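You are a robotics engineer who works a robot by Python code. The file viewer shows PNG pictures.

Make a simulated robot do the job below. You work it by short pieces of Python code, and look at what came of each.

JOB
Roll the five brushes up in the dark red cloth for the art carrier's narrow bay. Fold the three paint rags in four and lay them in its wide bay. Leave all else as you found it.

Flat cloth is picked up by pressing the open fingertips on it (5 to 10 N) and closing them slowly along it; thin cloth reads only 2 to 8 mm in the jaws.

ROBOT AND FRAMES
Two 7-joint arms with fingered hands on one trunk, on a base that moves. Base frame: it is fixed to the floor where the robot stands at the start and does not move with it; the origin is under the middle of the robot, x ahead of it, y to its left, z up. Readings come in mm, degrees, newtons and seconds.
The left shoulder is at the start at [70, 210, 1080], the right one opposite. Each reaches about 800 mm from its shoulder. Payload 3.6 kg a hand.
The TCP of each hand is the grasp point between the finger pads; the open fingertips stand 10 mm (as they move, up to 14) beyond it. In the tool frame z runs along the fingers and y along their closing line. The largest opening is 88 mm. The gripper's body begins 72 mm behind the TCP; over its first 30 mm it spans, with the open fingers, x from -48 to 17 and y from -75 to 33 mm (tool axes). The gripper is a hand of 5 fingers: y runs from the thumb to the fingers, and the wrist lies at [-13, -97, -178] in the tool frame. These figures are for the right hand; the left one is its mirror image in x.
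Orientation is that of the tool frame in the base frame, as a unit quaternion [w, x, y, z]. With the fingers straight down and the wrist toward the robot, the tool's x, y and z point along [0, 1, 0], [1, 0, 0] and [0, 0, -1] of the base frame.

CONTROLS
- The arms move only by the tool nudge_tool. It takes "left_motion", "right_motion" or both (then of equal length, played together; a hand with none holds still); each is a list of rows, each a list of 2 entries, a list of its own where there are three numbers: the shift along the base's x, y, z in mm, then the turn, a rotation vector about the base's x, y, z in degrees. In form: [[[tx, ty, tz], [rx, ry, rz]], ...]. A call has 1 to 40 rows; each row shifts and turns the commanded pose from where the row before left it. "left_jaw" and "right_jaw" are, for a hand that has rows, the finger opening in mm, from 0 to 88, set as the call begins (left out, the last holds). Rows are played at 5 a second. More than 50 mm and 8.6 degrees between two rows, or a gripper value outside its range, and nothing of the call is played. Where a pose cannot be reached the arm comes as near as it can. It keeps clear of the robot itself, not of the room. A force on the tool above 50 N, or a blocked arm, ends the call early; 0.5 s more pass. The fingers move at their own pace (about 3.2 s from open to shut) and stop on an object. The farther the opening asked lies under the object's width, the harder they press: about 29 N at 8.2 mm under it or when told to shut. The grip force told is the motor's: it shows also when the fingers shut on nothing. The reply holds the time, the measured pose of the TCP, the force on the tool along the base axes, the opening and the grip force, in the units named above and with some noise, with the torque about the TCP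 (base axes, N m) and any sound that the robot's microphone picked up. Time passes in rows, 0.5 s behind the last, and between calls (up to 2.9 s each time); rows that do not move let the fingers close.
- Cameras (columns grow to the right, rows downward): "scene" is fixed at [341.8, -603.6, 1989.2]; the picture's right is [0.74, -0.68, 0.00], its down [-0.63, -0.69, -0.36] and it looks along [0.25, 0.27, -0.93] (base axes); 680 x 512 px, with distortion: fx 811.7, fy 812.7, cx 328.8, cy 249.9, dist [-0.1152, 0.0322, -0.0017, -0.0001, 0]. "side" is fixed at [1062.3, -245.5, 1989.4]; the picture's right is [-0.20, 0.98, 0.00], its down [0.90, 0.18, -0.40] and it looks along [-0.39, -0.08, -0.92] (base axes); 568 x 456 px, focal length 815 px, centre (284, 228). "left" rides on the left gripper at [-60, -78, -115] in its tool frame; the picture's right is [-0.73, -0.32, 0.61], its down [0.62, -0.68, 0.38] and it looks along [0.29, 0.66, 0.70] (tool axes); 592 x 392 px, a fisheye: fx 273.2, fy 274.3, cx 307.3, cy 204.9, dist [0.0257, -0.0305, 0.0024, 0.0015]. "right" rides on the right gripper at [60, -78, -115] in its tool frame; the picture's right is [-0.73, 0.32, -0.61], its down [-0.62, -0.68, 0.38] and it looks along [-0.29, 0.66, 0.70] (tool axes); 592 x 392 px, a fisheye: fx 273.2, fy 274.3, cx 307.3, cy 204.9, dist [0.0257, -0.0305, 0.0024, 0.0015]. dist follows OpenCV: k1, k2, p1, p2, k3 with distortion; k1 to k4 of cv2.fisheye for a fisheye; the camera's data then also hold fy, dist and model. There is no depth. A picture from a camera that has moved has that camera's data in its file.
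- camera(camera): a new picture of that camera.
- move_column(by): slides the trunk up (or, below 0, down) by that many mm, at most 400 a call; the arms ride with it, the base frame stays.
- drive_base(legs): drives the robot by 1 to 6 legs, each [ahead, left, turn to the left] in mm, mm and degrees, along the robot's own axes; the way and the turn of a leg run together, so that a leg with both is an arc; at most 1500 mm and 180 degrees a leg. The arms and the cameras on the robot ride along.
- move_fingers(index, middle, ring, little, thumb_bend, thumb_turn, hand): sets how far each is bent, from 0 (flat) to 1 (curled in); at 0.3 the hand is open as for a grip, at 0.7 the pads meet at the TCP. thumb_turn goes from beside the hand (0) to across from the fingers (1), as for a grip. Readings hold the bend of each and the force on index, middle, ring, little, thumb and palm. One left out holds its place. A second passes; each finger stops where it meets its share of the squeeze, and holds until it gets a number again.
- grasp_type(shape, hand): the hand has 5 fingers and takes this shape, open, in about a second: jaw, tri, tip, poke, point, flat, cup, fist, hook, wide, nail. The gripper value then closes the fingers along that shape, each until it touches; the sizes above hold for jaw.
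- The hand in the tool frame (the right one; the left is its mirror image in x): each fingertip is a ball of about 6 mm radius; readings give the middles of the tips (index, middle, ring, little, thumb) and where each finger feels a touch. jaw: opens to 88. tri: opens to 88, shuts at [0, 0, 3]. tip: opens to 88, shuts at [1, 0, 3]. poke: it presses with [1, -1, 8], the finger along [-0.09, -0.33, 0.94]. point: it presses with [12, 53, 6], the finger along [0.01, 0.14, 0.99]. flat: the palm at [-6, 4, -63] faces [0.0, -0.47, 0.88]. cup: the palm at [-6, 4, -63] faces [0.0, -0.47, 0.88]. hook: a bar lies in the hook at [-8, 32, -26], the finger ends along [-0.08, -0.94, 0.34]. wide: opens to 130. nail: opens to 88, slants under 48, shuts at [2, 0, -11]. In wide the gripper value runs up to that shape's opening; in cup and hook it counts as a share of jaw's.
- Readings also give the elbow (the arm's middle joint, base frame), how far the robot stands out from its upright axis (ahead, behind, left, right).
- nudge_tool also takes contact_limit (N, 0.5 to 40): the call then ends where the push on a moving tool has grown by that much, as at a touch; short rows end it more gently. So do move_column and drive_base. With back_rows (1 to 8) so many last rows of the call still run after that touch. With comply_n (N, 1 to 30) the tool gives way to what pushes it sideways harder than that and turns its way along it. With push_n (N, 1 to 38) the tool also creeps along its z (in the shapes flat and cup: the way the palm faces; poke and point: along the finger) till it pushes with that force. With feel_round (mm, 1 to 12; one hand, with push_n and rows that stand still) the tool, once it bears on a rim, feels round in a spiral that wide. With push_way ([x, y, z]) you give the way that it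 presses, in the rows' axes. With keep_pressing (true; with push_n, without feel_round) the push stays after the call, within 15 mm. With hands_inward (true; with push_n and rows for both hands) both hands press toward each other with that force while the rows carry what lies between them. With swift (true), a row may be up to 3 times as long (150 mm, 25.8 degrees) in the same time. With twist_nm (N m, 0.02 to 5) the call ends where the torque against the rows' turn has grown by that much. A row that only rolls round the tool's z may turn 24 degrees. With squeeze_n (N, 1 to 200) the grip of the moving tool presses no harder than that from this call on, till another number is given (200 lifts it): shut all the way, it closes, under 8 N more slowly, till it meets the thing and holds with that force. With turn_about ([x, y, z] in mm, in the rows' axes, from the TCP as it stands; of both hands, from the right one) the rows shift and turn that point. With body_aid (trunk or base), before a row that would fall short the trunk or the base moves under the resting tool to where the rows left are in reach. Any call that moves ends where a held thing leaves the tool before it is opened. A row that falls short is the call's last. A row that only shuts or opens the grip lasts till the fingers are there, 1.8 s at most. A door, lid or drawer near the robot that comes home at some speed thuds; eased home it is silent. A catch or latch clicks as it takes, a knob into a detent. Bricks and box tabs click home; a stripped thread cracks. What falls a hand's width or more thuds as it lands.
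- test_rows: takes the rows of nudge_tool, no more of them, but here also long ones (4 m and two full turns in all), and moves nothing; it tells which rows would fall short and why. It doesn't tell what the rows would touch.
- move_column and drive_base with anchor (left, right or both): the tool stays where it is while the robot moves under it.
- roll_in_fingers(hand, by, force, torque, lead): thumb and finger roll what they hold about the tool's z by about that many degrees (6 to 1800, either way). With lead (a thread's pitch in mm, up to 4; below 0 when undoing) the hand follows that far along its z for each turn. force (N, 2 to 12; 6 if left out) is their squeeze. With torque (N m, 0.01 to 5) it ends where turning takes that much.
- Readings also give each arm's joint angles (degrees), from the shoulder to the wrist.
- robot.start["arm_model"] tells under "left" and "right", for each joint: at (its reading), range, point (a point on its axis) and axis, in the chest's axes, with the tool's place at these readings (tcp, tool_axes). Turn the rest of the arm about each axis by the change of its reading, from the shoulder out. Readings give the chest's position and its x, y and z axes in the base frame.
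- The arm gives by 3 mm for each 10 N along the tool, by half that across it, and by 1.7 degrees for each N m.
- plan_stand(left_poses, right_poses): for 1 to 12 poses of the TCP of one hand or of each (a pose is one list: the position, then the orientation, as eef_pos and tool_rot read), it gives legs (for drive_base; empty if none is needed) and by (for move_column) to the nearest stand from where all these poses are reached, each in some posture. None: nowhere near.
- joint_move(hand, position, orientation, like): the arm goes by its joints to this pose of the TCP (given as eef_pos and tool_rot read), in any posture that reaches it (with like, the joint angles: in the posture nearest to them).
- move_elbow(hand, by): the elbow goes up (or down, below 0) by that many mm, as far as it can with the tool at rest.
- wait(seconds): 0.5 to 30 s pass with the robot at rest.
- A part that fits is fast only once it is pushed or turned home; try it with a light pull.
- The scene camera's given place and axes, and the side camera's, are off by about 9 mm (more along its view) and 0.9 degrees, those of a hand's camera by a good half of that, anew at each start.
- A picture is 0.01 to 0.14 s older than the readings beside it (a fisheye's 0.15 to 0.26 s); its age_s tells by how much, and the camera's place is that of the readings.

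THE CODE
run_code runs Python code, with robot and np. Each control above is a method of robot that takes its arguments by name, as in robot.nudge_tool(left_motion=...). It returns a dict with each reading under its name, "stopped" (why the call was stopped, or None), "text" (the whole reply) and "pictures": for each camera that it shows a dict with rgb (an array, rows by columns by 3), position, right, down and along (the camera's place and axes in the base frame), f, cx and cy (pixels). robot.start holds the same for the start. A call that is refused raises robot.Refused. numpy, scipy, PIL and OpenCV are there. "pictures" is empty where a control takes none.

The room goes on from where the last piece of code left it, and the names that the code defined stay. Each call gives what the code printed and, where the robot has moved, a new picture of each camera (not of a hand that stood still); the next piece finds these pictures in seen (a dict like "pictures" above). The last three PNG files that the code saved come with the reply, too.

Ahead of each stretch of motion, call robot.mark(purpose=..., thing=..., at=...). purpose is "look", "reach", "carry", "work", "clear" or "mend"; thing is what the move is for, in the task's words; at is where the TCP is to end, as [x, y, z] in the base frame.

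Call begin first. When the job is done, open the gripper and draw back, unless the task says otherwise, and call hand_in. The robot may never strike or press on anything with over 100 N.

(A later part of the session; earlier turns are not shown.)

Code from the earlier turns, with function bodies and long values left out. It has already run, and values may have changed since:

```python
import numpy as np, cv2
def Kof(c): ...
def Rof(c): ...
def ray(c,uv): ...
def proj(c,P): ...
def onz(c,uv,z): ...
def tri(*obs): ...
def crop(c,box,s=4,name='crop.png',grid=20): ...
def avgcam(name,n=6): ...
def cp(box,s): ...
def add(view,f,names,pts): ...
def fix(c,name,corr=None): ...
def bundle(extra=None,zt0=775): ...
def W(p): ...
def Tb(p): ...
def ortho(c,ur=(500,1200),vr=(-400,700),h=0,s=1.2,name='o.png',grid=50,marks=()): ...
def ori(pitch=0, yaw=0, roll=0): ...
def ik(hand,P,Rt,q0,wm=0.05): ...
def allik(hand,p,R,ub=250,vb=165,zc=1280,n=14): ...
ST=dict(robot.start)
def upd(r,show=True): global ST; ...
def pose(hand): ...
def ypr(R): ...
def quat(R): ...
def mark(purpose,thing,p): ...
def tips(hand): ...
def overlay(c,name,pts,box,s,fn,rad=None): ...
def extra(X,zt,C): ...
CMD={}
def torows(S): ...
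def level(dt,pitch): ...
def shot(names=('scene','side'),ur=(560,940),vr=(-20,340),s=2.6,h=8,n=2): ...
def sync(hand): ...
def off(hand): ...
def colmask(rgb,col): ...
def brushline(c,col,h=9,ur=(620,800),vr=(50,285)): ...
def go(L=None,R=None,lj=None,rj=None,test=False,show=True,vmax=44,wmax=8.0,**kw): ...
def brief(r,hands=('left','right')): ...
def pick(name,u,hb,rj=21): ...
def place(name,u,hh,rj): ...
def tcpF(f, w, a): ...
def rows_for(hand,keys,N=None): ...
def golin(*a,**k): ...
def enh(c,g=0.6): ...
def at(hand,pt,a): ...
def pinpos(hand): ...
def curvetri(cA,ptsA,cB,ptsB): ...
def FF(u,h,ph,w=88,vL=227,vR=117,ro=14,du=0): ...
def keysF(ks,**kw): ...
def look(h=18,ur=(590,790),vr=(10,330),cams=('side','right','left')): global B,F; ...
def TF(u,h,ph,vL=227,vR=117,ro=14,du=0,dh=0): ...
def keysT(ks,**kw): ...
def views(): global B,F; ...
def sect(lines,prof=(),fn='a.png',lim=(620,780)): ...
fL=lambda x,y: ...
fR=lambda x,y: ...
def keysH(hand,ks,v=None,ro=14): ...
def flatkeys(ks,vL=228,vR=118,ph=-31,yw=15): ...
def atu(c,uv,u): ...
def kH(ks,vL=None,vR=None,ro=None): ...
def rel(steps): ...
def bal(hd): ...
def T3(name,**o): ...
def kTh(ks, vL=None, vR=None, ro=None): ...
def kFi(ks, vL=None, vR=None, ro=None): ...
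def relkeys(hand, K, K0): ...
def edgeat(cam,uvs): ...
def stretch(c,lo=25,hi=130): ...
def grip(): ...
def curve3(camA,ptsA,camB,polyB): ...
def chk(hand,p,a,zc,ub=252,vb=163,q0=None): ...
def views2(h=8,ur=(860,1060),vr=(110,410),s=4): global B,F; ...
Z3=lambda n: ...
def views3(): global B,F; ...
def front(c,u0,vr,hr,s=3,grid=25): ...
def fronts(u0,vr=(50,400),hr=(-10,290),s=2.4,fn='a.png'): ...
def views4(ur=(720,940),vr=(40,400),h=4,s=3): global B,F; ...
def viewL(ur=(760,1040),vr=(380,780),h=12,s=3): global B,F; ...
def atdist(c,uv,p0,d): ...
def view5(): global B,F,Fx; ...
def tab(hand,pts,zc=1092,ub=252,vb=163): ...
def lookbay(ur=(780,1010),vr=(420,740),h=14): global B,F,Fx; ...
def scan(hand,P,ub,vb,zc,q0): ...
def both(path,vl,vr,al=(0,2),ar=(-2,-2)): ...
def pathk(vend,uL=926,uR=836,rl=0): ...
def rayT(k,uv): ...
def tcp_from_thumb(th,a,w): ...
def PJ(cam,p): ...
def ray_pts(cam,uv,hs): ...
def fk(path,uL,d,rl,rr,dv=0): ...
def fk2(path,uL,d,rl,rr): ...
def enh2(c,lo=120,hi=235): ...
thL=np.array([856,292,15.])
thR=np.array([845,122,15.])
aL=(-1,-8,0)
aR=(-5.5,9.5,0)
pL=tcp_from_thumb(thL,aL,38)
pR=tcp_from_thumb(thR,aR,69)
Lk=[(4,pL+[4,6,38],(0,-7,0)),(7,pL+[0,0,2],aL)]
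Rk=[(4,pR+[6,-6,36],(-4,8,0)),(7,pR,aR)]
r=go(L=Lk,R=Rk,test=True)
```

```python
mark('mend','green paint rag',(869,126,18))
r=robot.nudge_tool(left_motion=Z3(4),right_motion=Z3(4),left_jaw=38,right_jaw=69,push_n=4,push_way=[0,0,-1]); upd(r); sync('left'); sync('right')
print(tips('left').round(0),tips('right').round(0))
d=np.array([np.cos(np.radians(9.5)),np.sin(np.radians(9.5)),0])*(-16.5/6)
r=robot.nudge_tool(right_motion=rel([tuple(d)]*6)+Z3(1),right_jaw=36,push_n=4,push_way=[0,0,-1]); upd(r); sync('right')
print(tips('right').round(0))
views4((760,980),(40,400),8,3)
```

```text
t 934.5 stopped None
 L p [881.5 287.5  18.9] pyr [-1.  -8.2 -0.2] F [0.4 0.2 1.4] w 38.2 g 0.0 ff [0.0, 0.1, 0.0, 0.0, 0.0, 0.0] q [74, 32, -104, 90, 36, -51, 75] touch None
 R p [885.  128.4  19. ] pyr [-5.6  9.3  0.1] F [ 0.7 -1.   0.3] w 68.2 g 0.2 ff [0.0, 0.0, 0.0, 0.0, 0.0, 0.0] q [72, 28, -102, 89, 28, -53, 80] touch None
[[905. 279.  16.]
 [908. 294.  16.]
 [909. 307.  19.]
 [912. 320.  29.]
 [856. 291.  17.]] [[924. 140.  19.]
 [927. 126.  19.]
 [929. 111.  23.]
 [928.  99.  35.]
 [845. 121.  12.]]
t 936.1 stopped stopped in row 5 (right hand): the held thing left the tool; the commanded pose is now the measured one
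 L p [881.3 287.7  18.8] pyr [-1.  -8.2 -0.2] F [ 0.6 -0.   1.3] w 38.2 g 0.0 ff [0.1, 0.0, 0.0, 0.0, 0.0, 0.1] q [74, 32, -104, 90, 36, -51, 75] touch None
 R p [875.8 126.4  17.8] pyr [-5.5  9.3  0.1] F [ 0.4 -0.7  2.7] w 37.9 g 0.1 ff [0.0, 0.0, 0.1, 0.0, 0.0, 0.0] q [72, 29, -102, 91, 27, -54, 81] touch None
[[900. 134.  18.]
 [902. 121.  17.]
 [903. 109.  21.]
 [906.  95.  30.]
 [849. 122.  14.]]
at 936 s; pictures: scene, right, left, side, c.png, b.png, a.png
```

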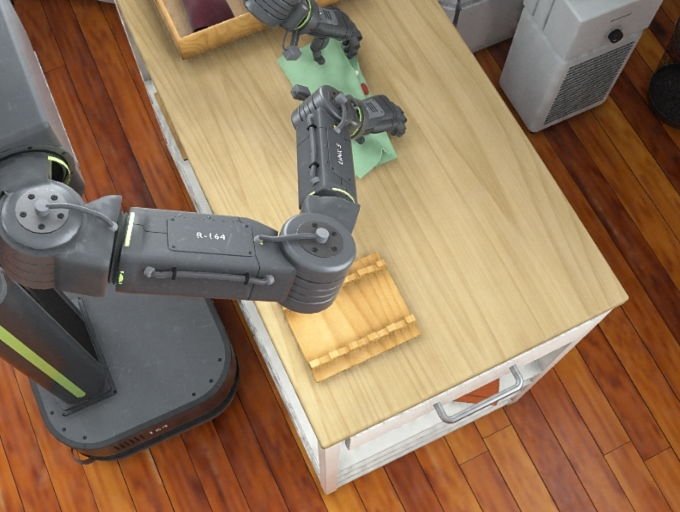

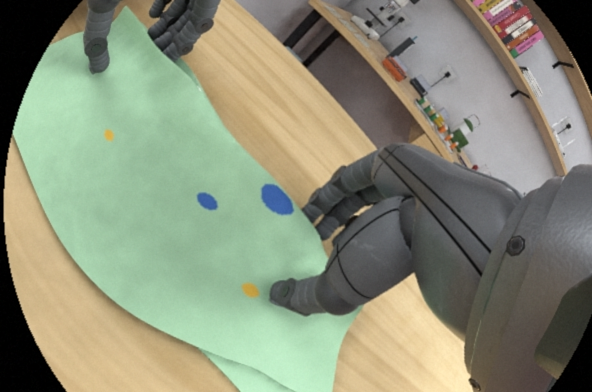

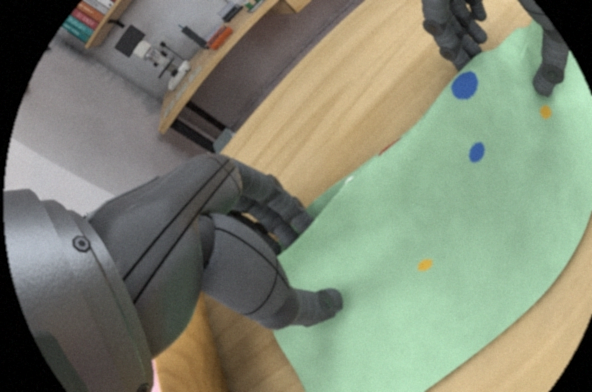

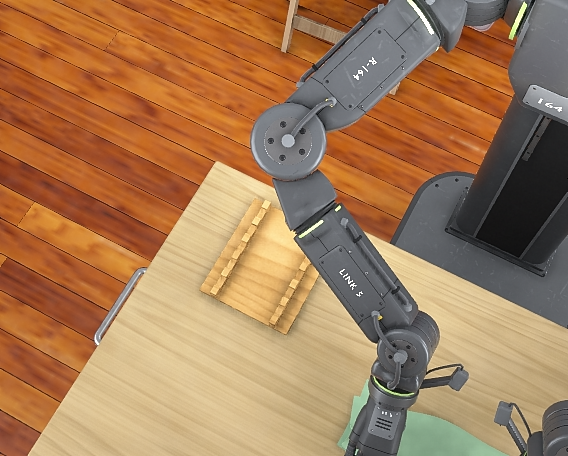

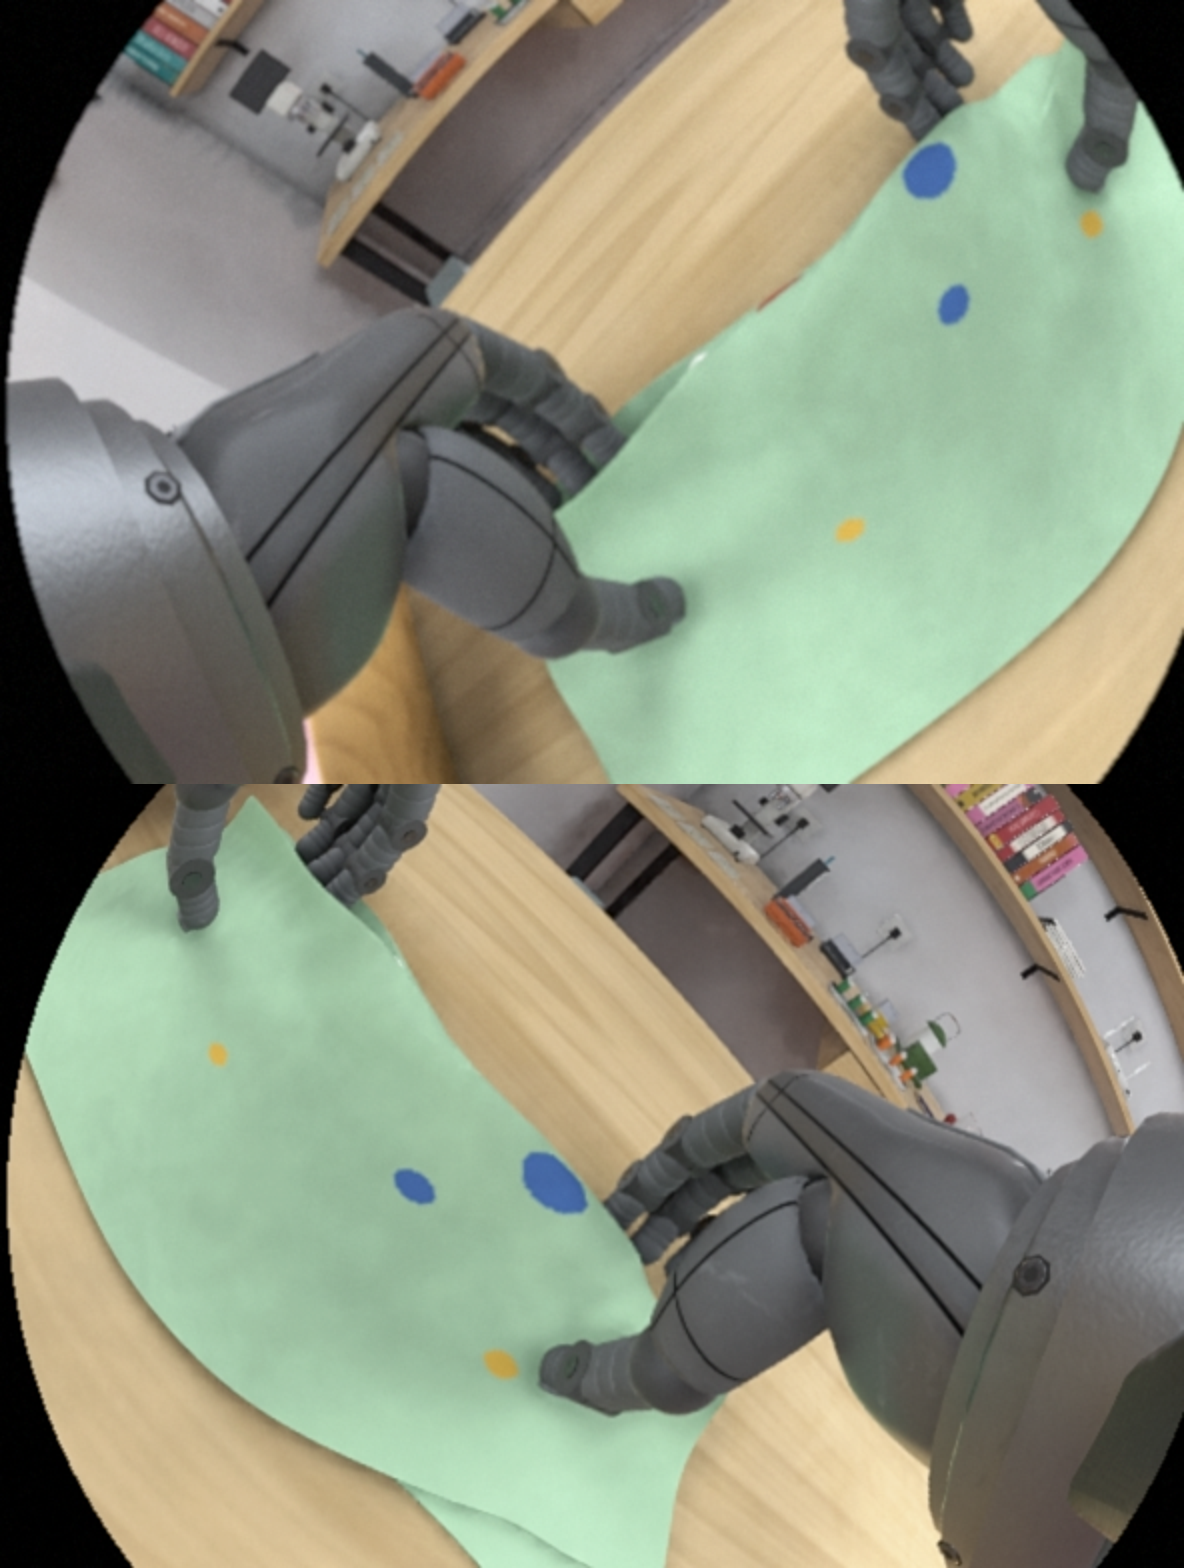

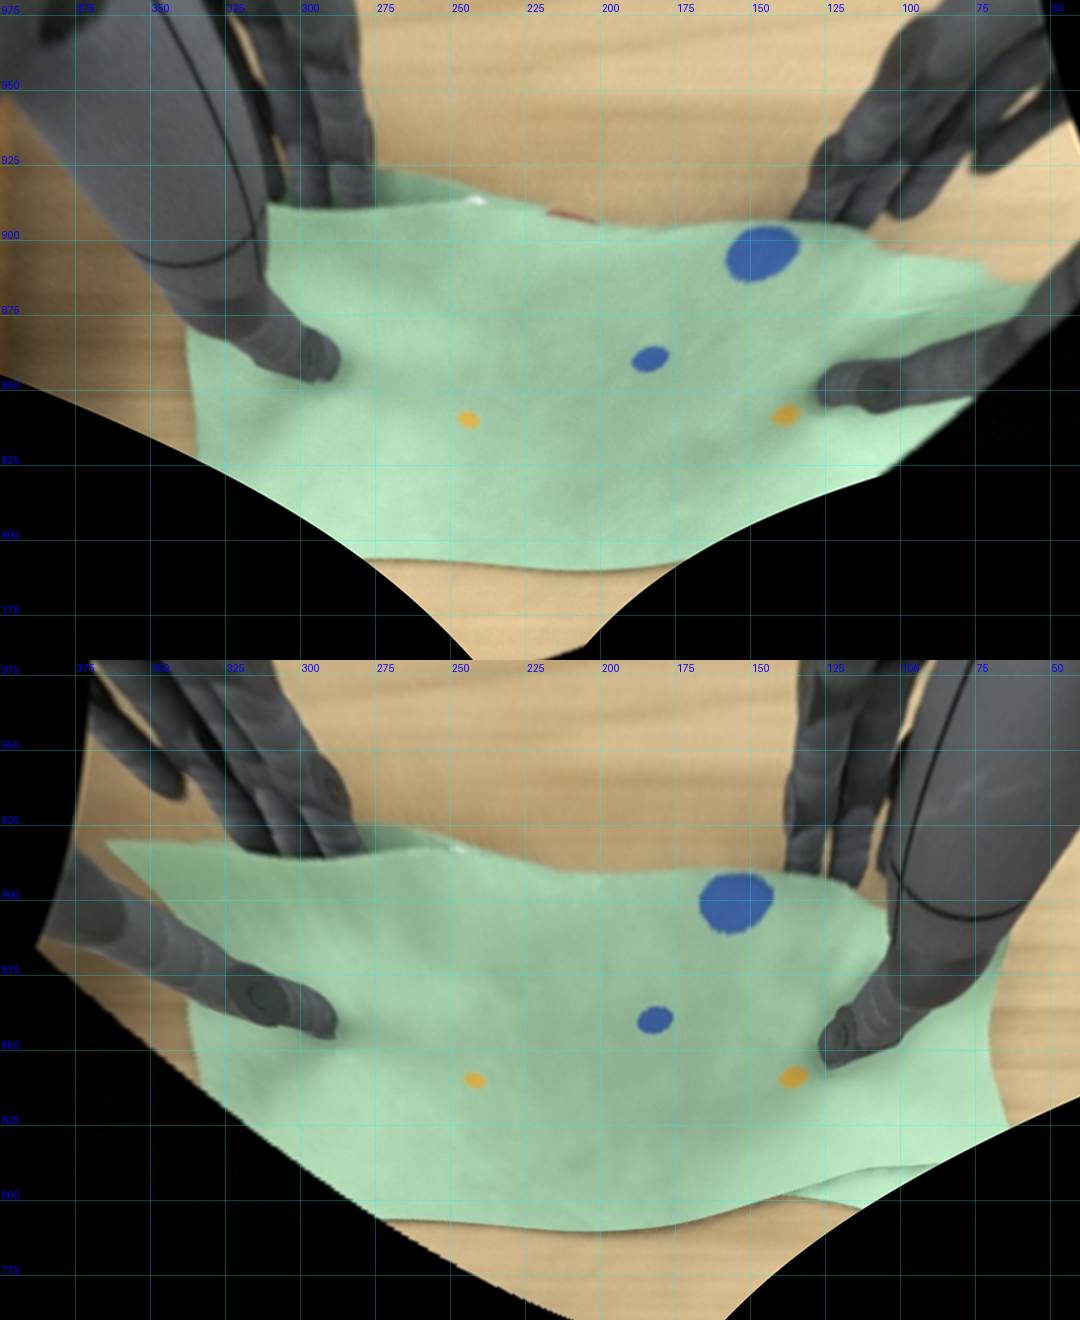

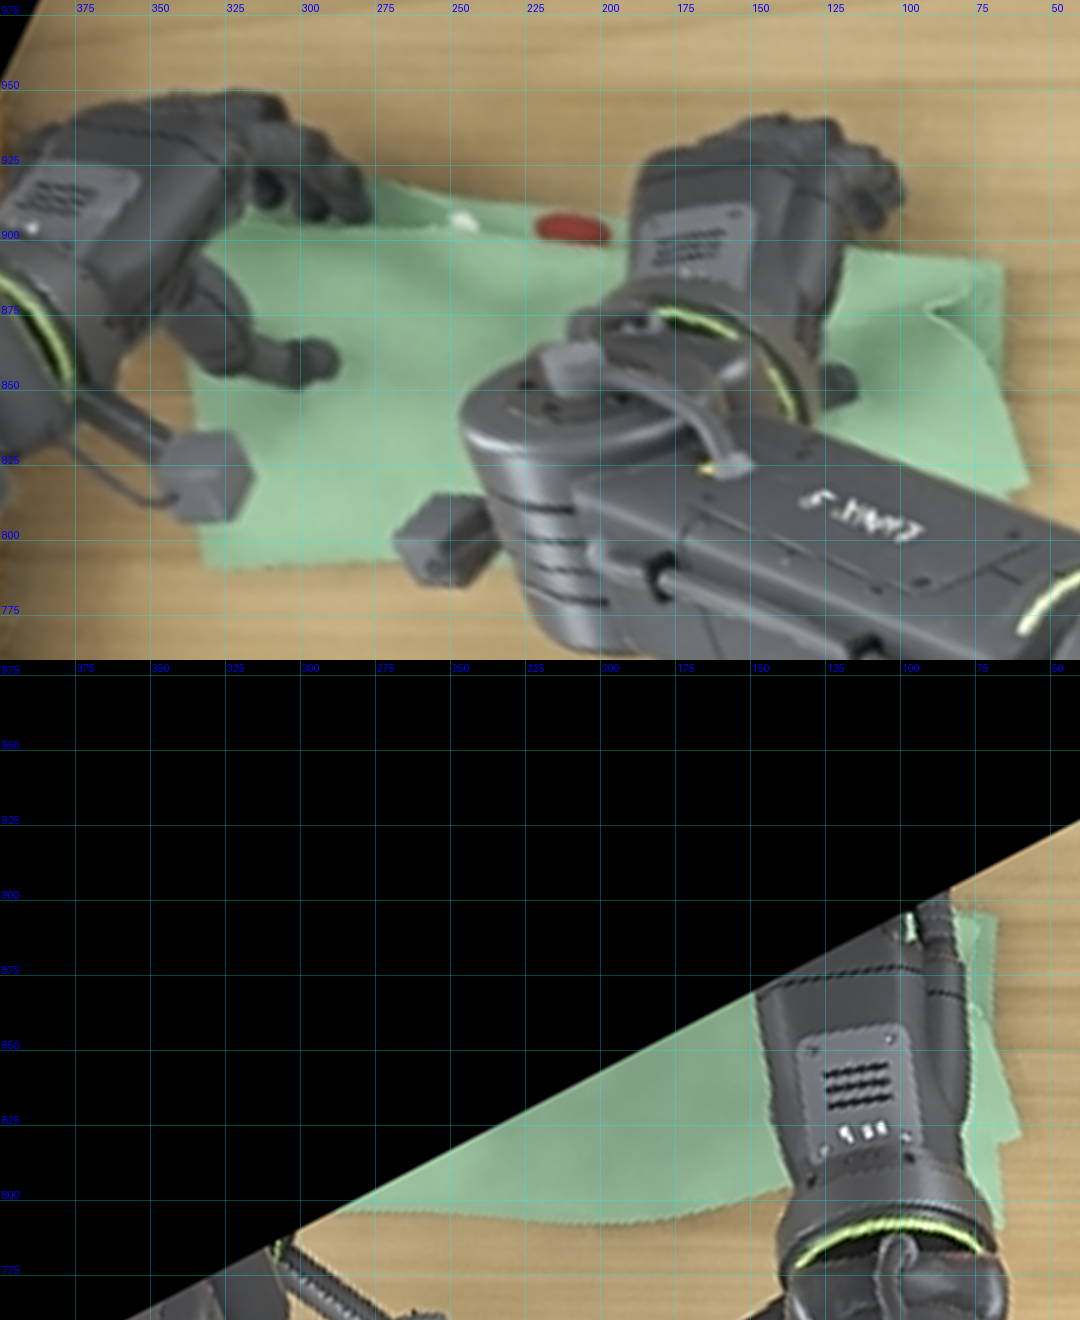

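```python
mark('mend','green paint rag',(896,287,16))
r=robot.nudge_tool(left_motion=Z3(6),left_jaw=38,push_n=6,push_way=[0,0,-1]); upd(r); sync('left')
print(tips('left').round(0))
r=robot.nudge_tool(left_motion=rel([(5,0,0),(3.5,0,0),(2.8,0,0),(2.5,0,0),(1.7,0,0)])+Z3(1),left_jaw=68,push_n=6,push_way=[0,0,-1]); upd(r); sync('left')
print(tips('left').round(0))
views4((760,980),(40,400),8,3)
```

```text
t 938.1 stopped None
 L p [881.3 287.4  15.5] pyr [-1.  -8.2 -0.2] F [ 1.1 -0.2  6.3] w 38.4 g 0.0 ff [0.0, 0.0, 0.0, 0.1, 0.0, 0.1] q [74, 32, -104, 89, 36, -50, 74] touch None
 R p [875.7 126.1  17.7] pyr [-5.5  9.3  0.1] F [-0.4 -1.2  2.2] w 35.0 g 0.1 ff [0.0, 0.1, 0.0, 0.0, 0.0, 0.0] q [71, 29, -102, 91, 27, -54, 81] touch None
[[905. 278.  13.]
 [907. 294.  13.]
 [909. 307.  16.]
 [912. 319.  25.]
 [856. 291.  13.]]
t 939.9 stopped None
 L p [895.7 287.   14.2] pyr [-0.5 -8.2 -0.2] F [-1.1  0.1  7.1] w 67.9 g 0.1 ff [0.0, 0.0, 0.0, 0.0, 0.0, 0.1] q [74, 30, -103, 85, 39, -49, 72] touch None
 R p [875.8 126.2  17.7] pyr [-5.6  9.3  0.1] F [ 0.8 -0.5  1.4] w 35.8 g 0.1 ff [0.1, 0.0, 0.0, 0.0, 0.0, 0.0] q [71, 29, -102, 91, 27, -54, 81] touch None
[[935. 277.  12.]
 [936. 290.  12.]
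 [939. 304.  15.]
 [941. 317.  26.]
 [853. 293.  12.]]
at 940 s; pictures: scene, left, side, c.png, b.png, a.png
```

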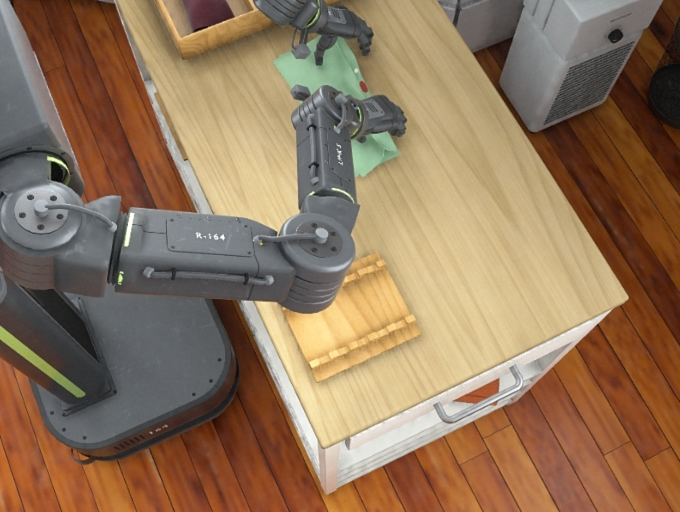

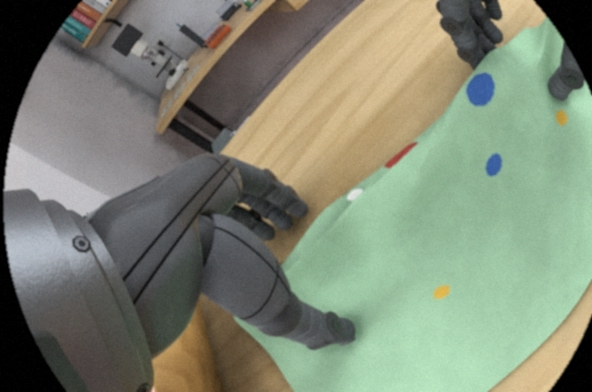

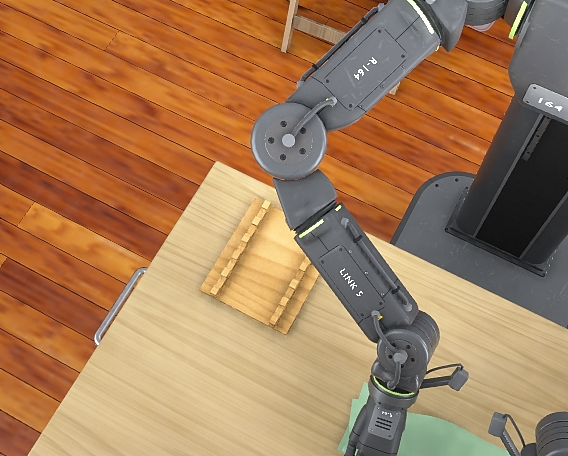

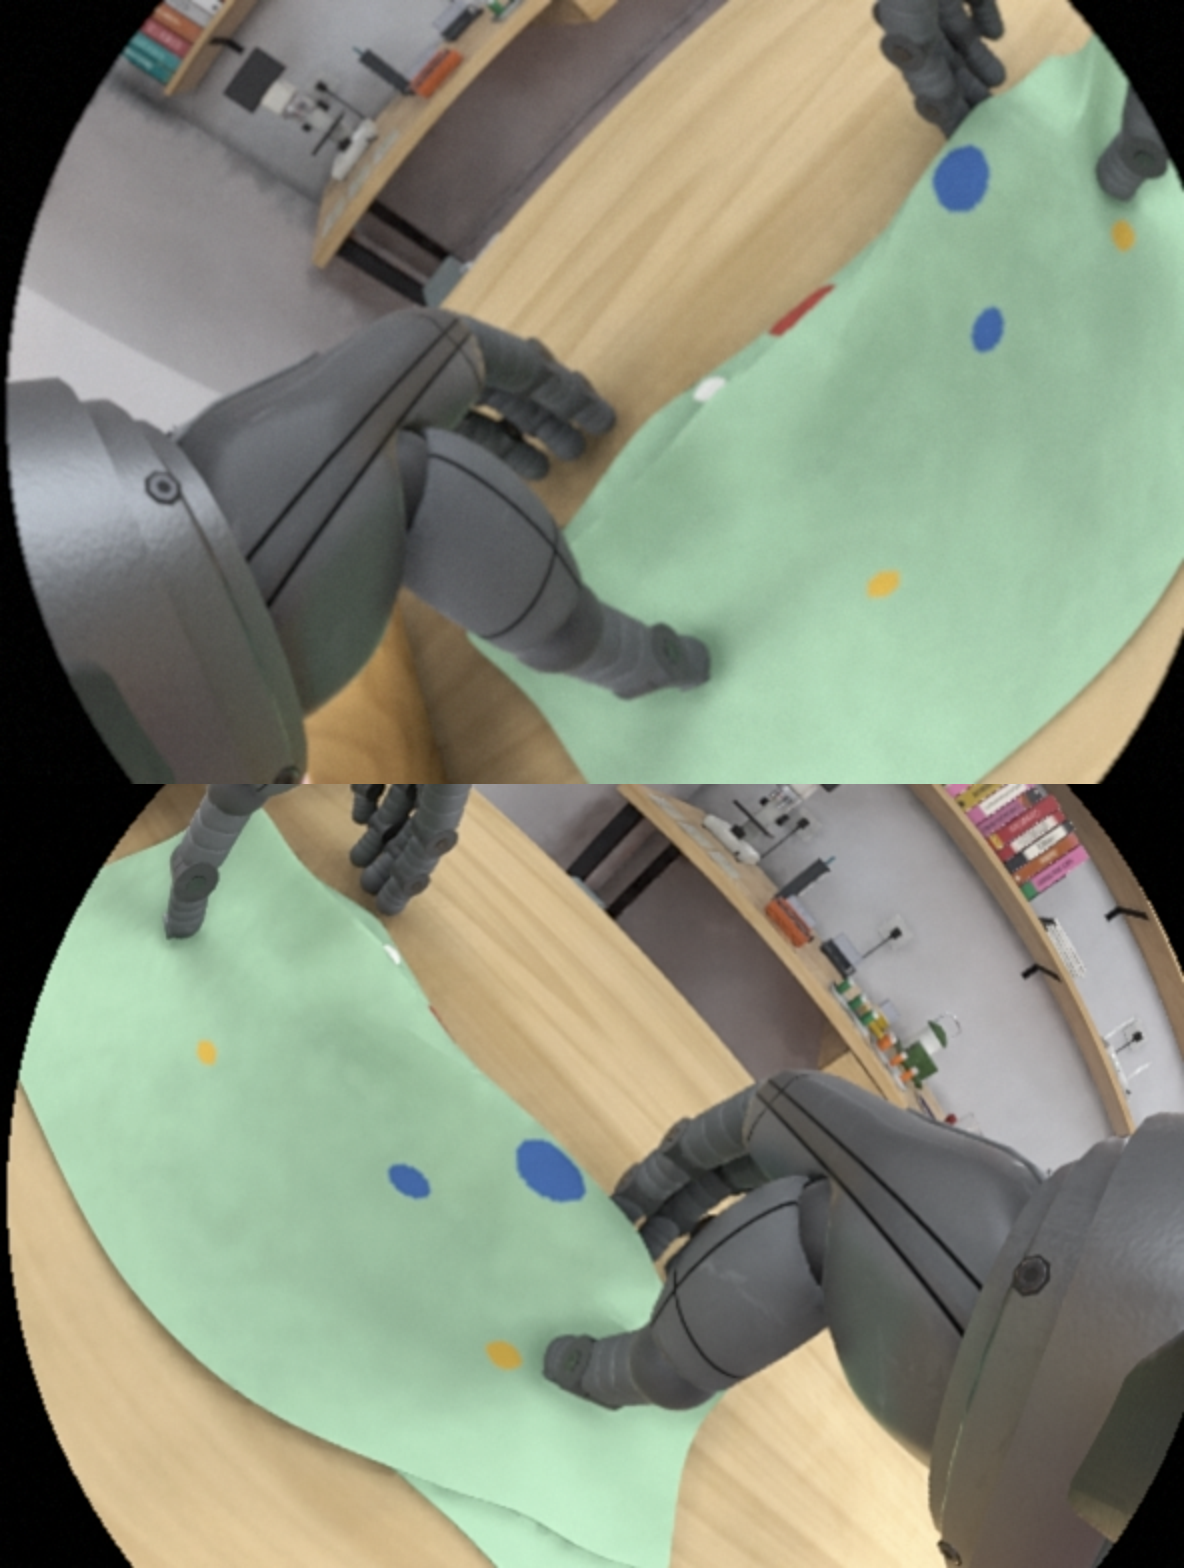

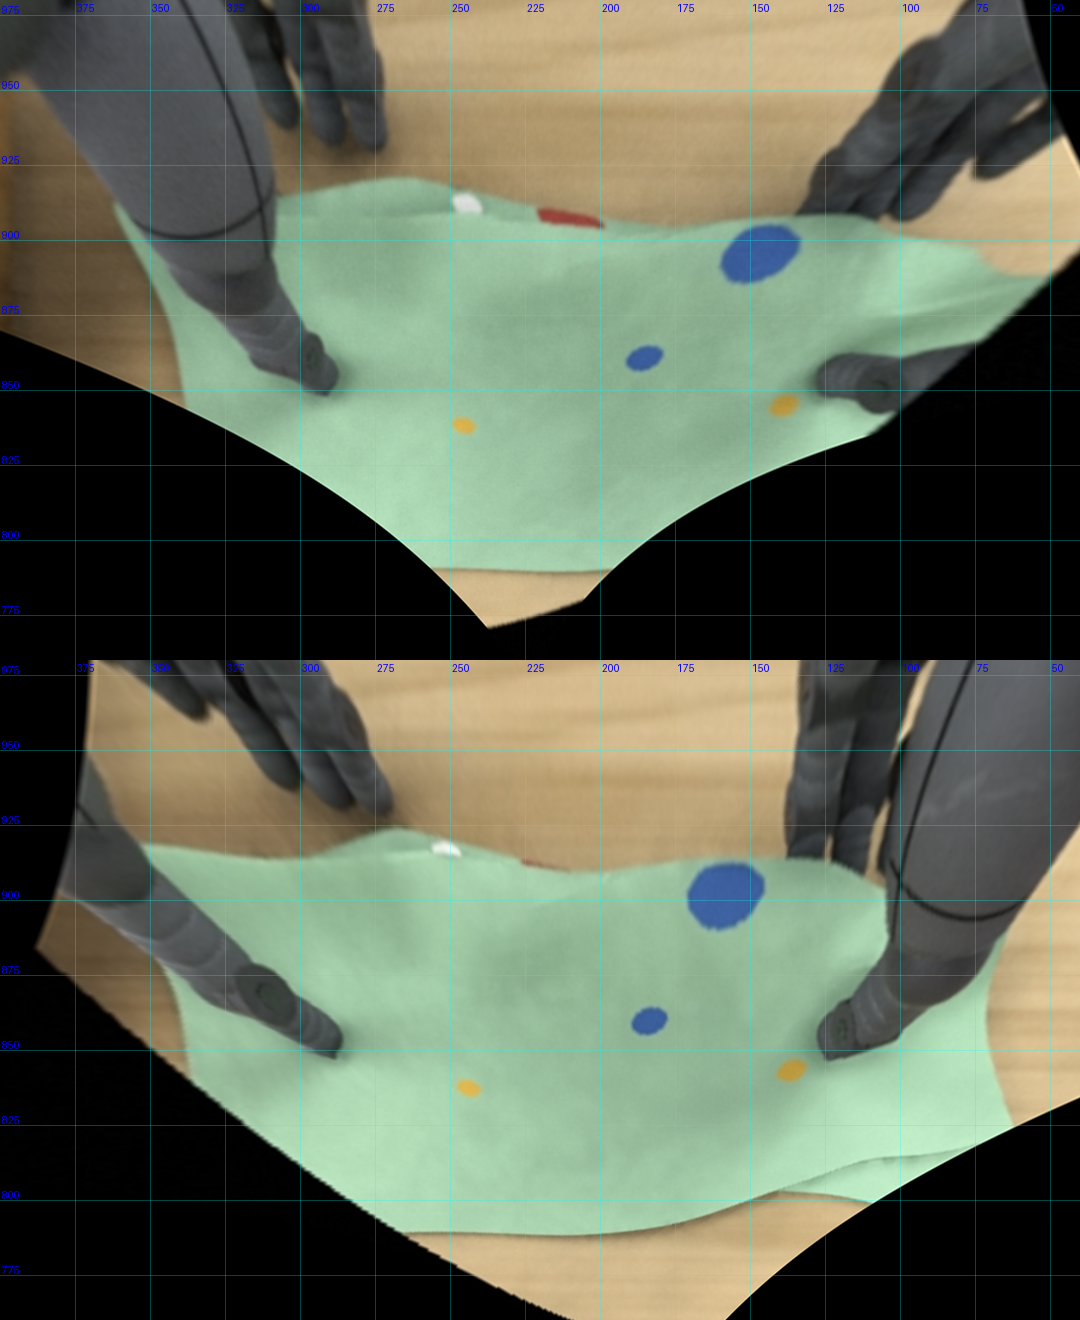

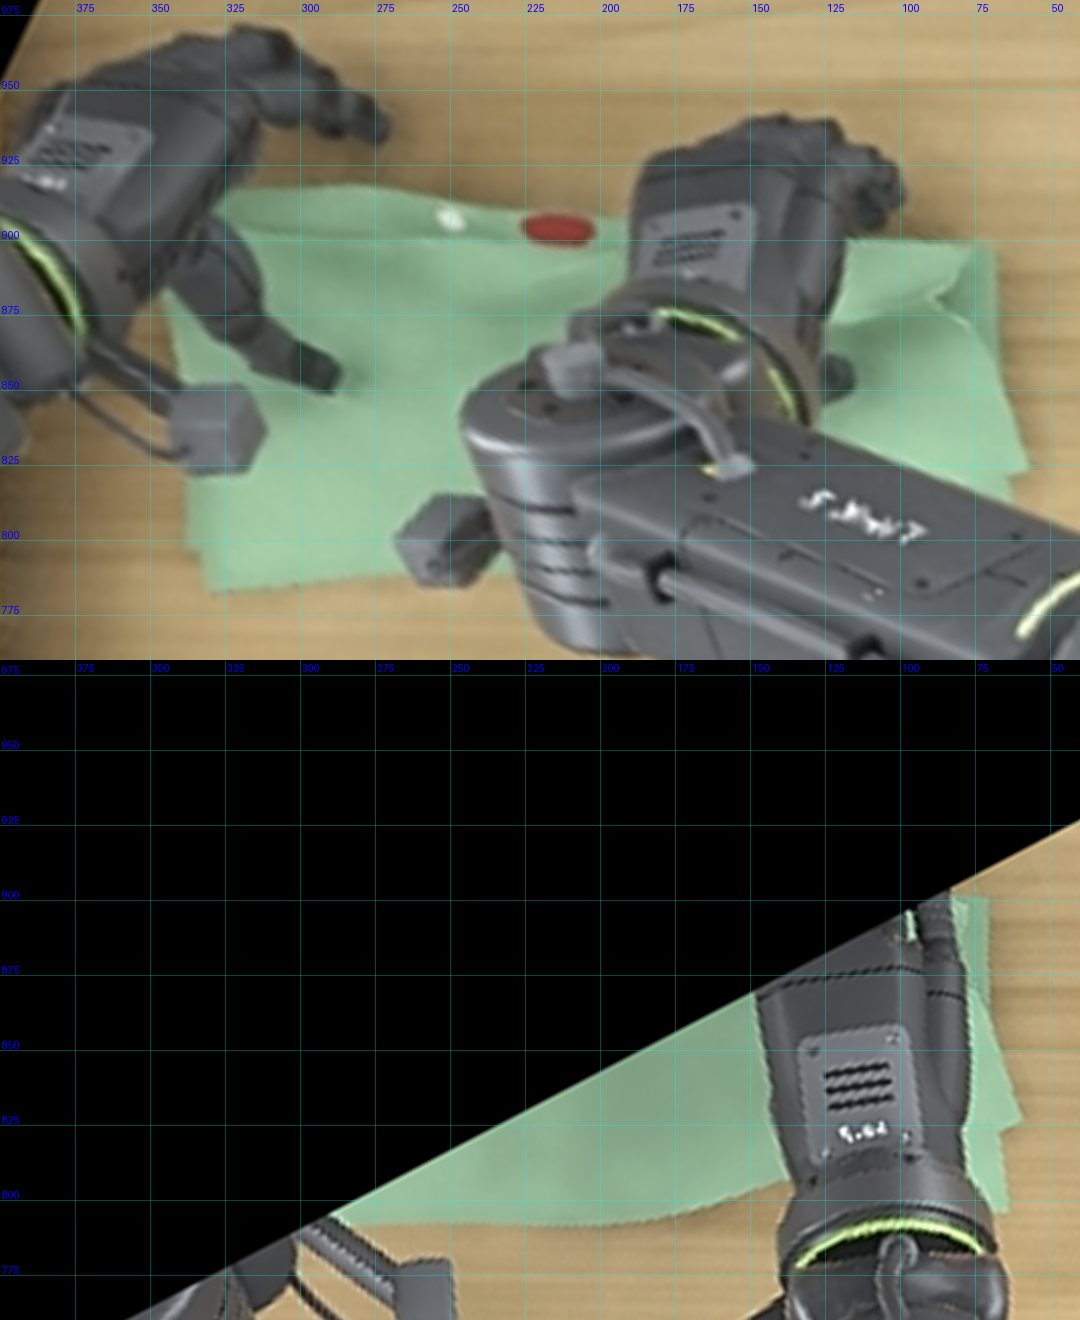

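```python
sync('right'); p=pose('right')[0]; print(p)
CMD['right']=(p.copy(),CMD['right'][1])
Rk=[(1,p+[0,0,0.6],(-5.5,9.3,0)),(9,p+[-4,0,3.4],(-5.5,6,0))]
mark('mend','green paint rag',p+[-4,0,3.4])
go(R=Rk,rj=84)
print(tips('right').round(0))
views4((760,980),(40,400),8,3)
```

```text
[875.8 126.2  17.7]
t 942.3 stopped None
 R p [871.9 126.7  20.7] pyr [-5.4  6.2  0.2] F [ 1.4 -0.9 -0.4] w 80.6 g 0.1 ff [0.0, 0.0, 0.0, 0.1, 0.1, 0.0] q [71, 28, -101, 92, 26, -58, 83] touch None
[[918. 137.  22.]
 [922. 122.  23.]
 [923. 110.  25.]
 [922.  96.  40.]
 [824. 122.  14.]]
at 942 s; pictures: scene, right, side, c.png, b.png, a.png
```

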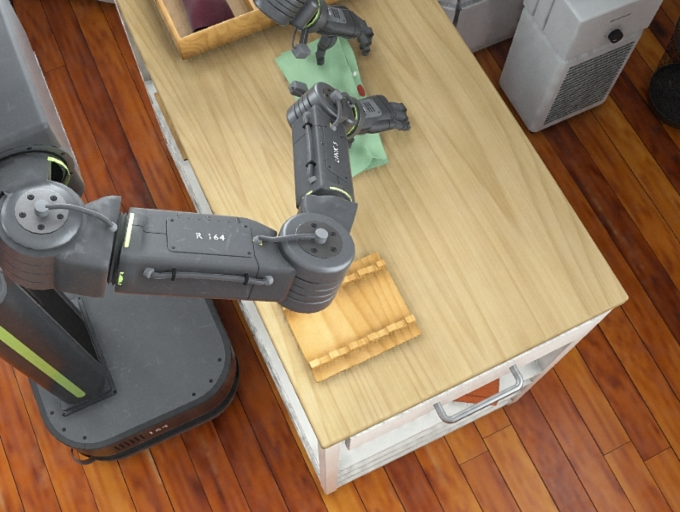

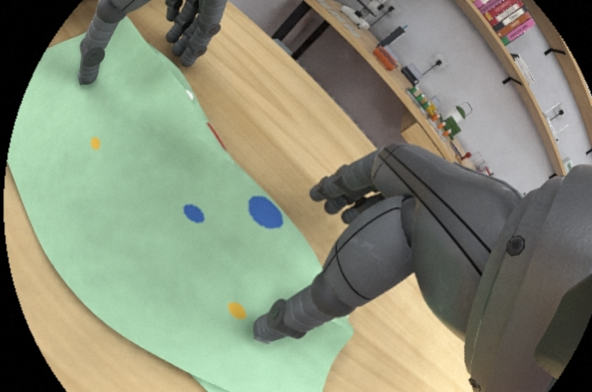

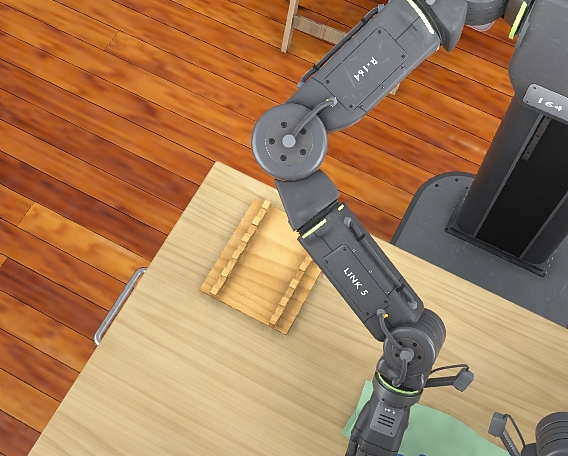

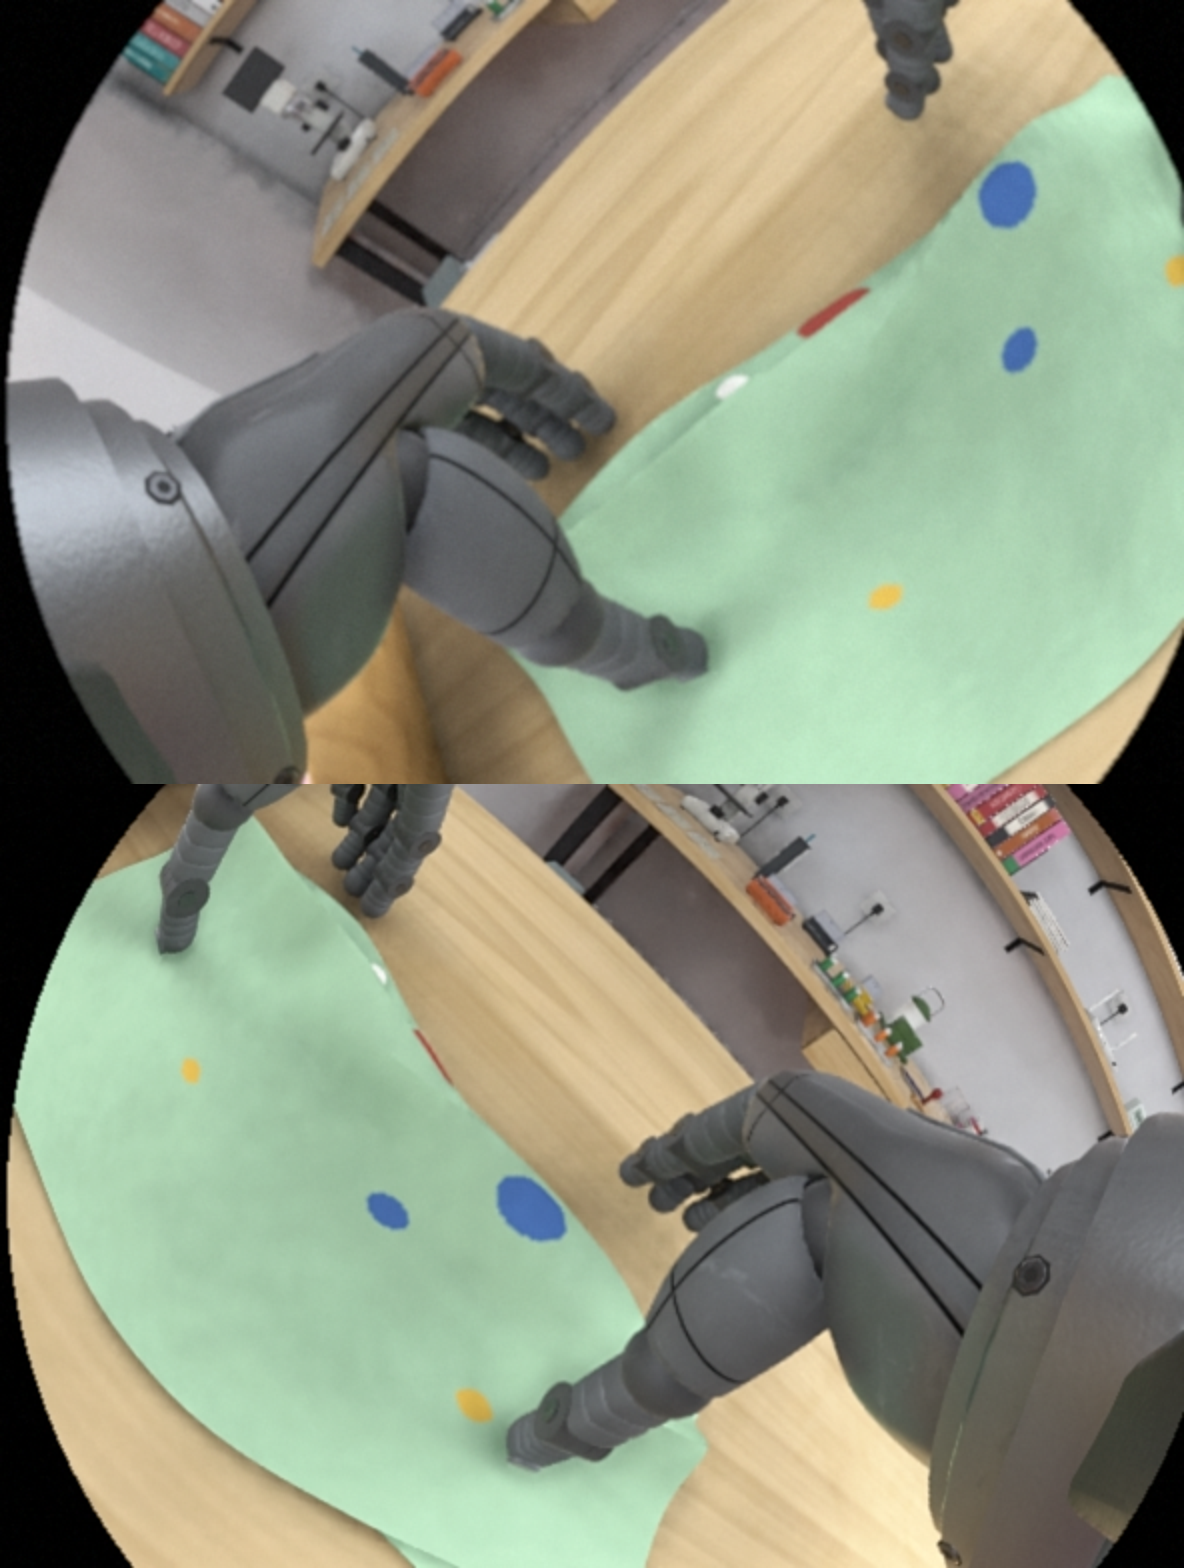

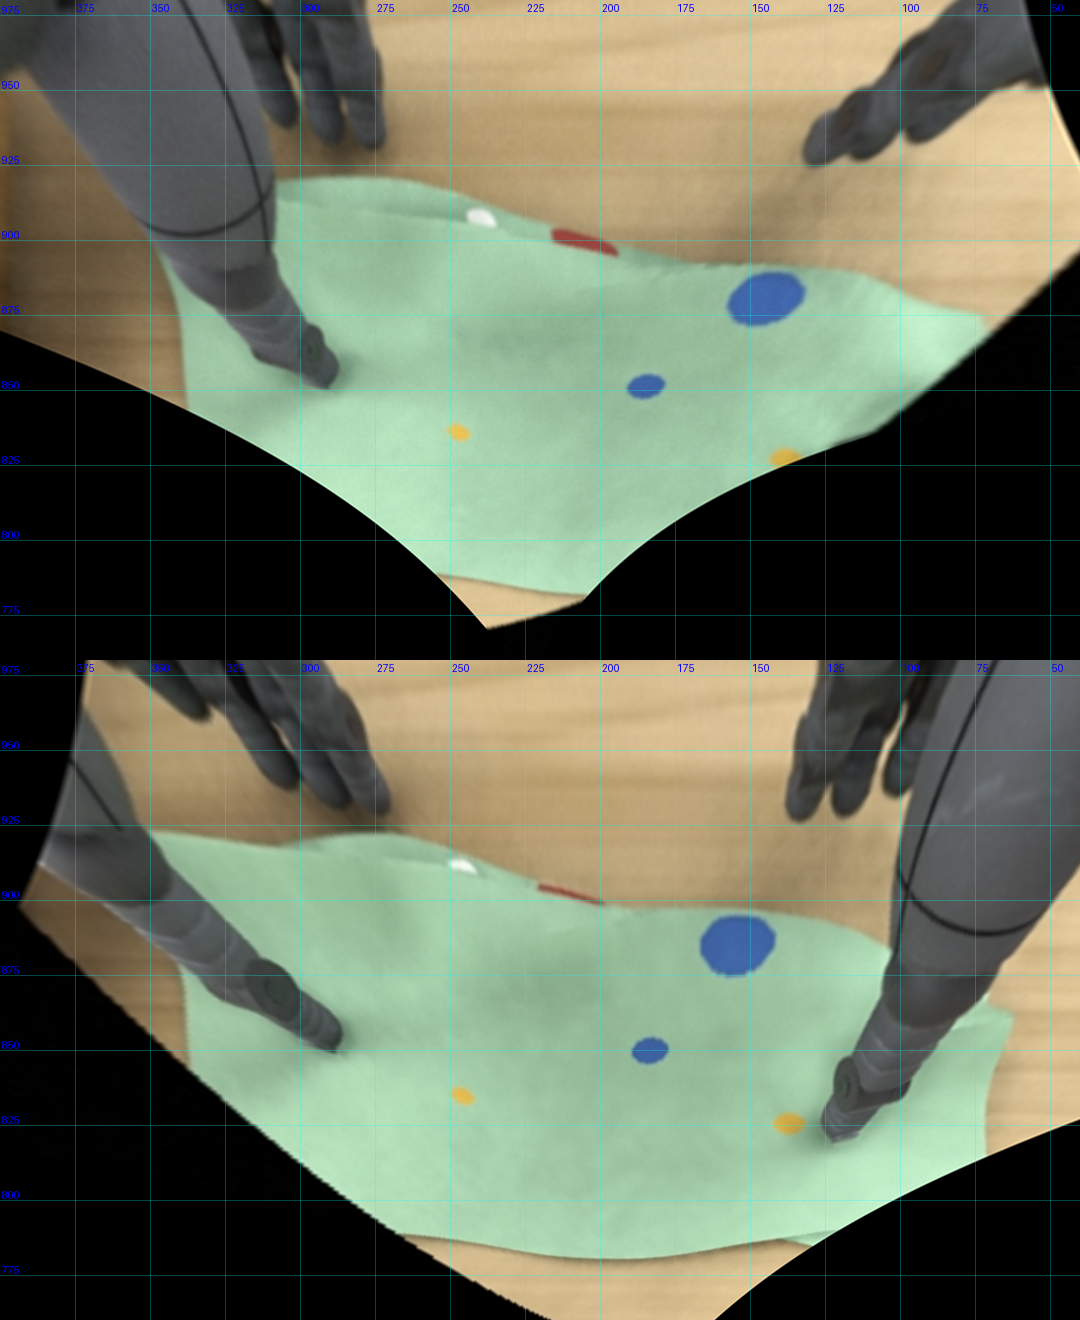

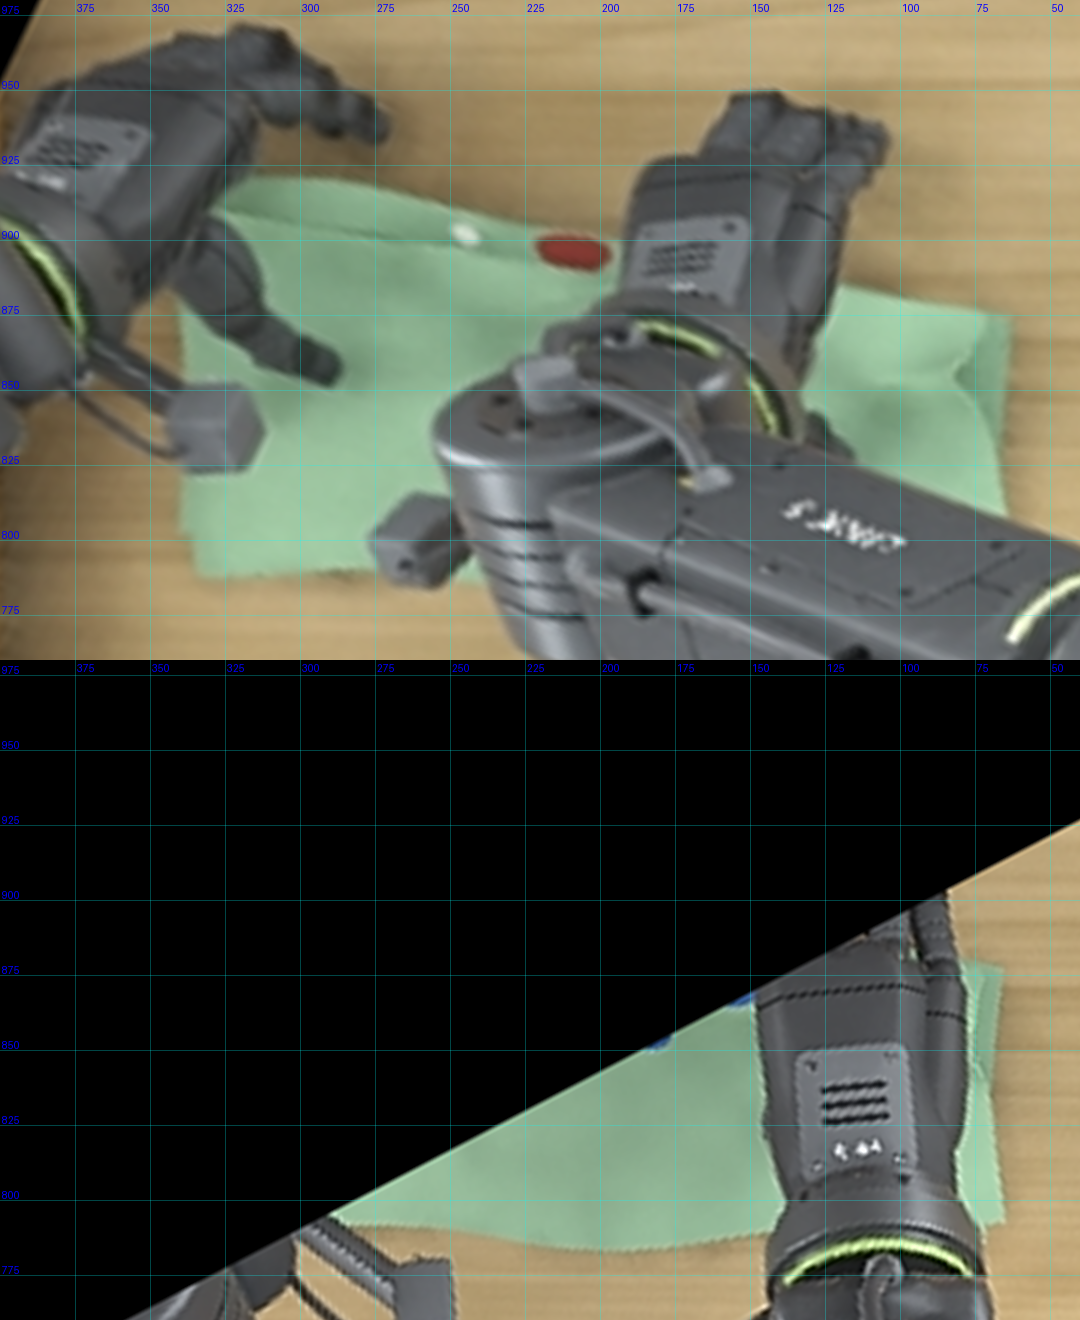

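```python
B={k:avgcam(k,6) for k in ('left','right','scene','side')}; F={k:fix(B[k],k) for k in B}; Fx=F
crop(B['side'],(325,365,425,456),10,'a.png',10)
crop(B['scene'],(335,120,405,190),12,'b.png',10)
crop(enh2(B['right'],90,240),(140,260,380,392),5,'c.png',20)
```

```text
at 942 s; pictures: a.png, b.png, c.png
```

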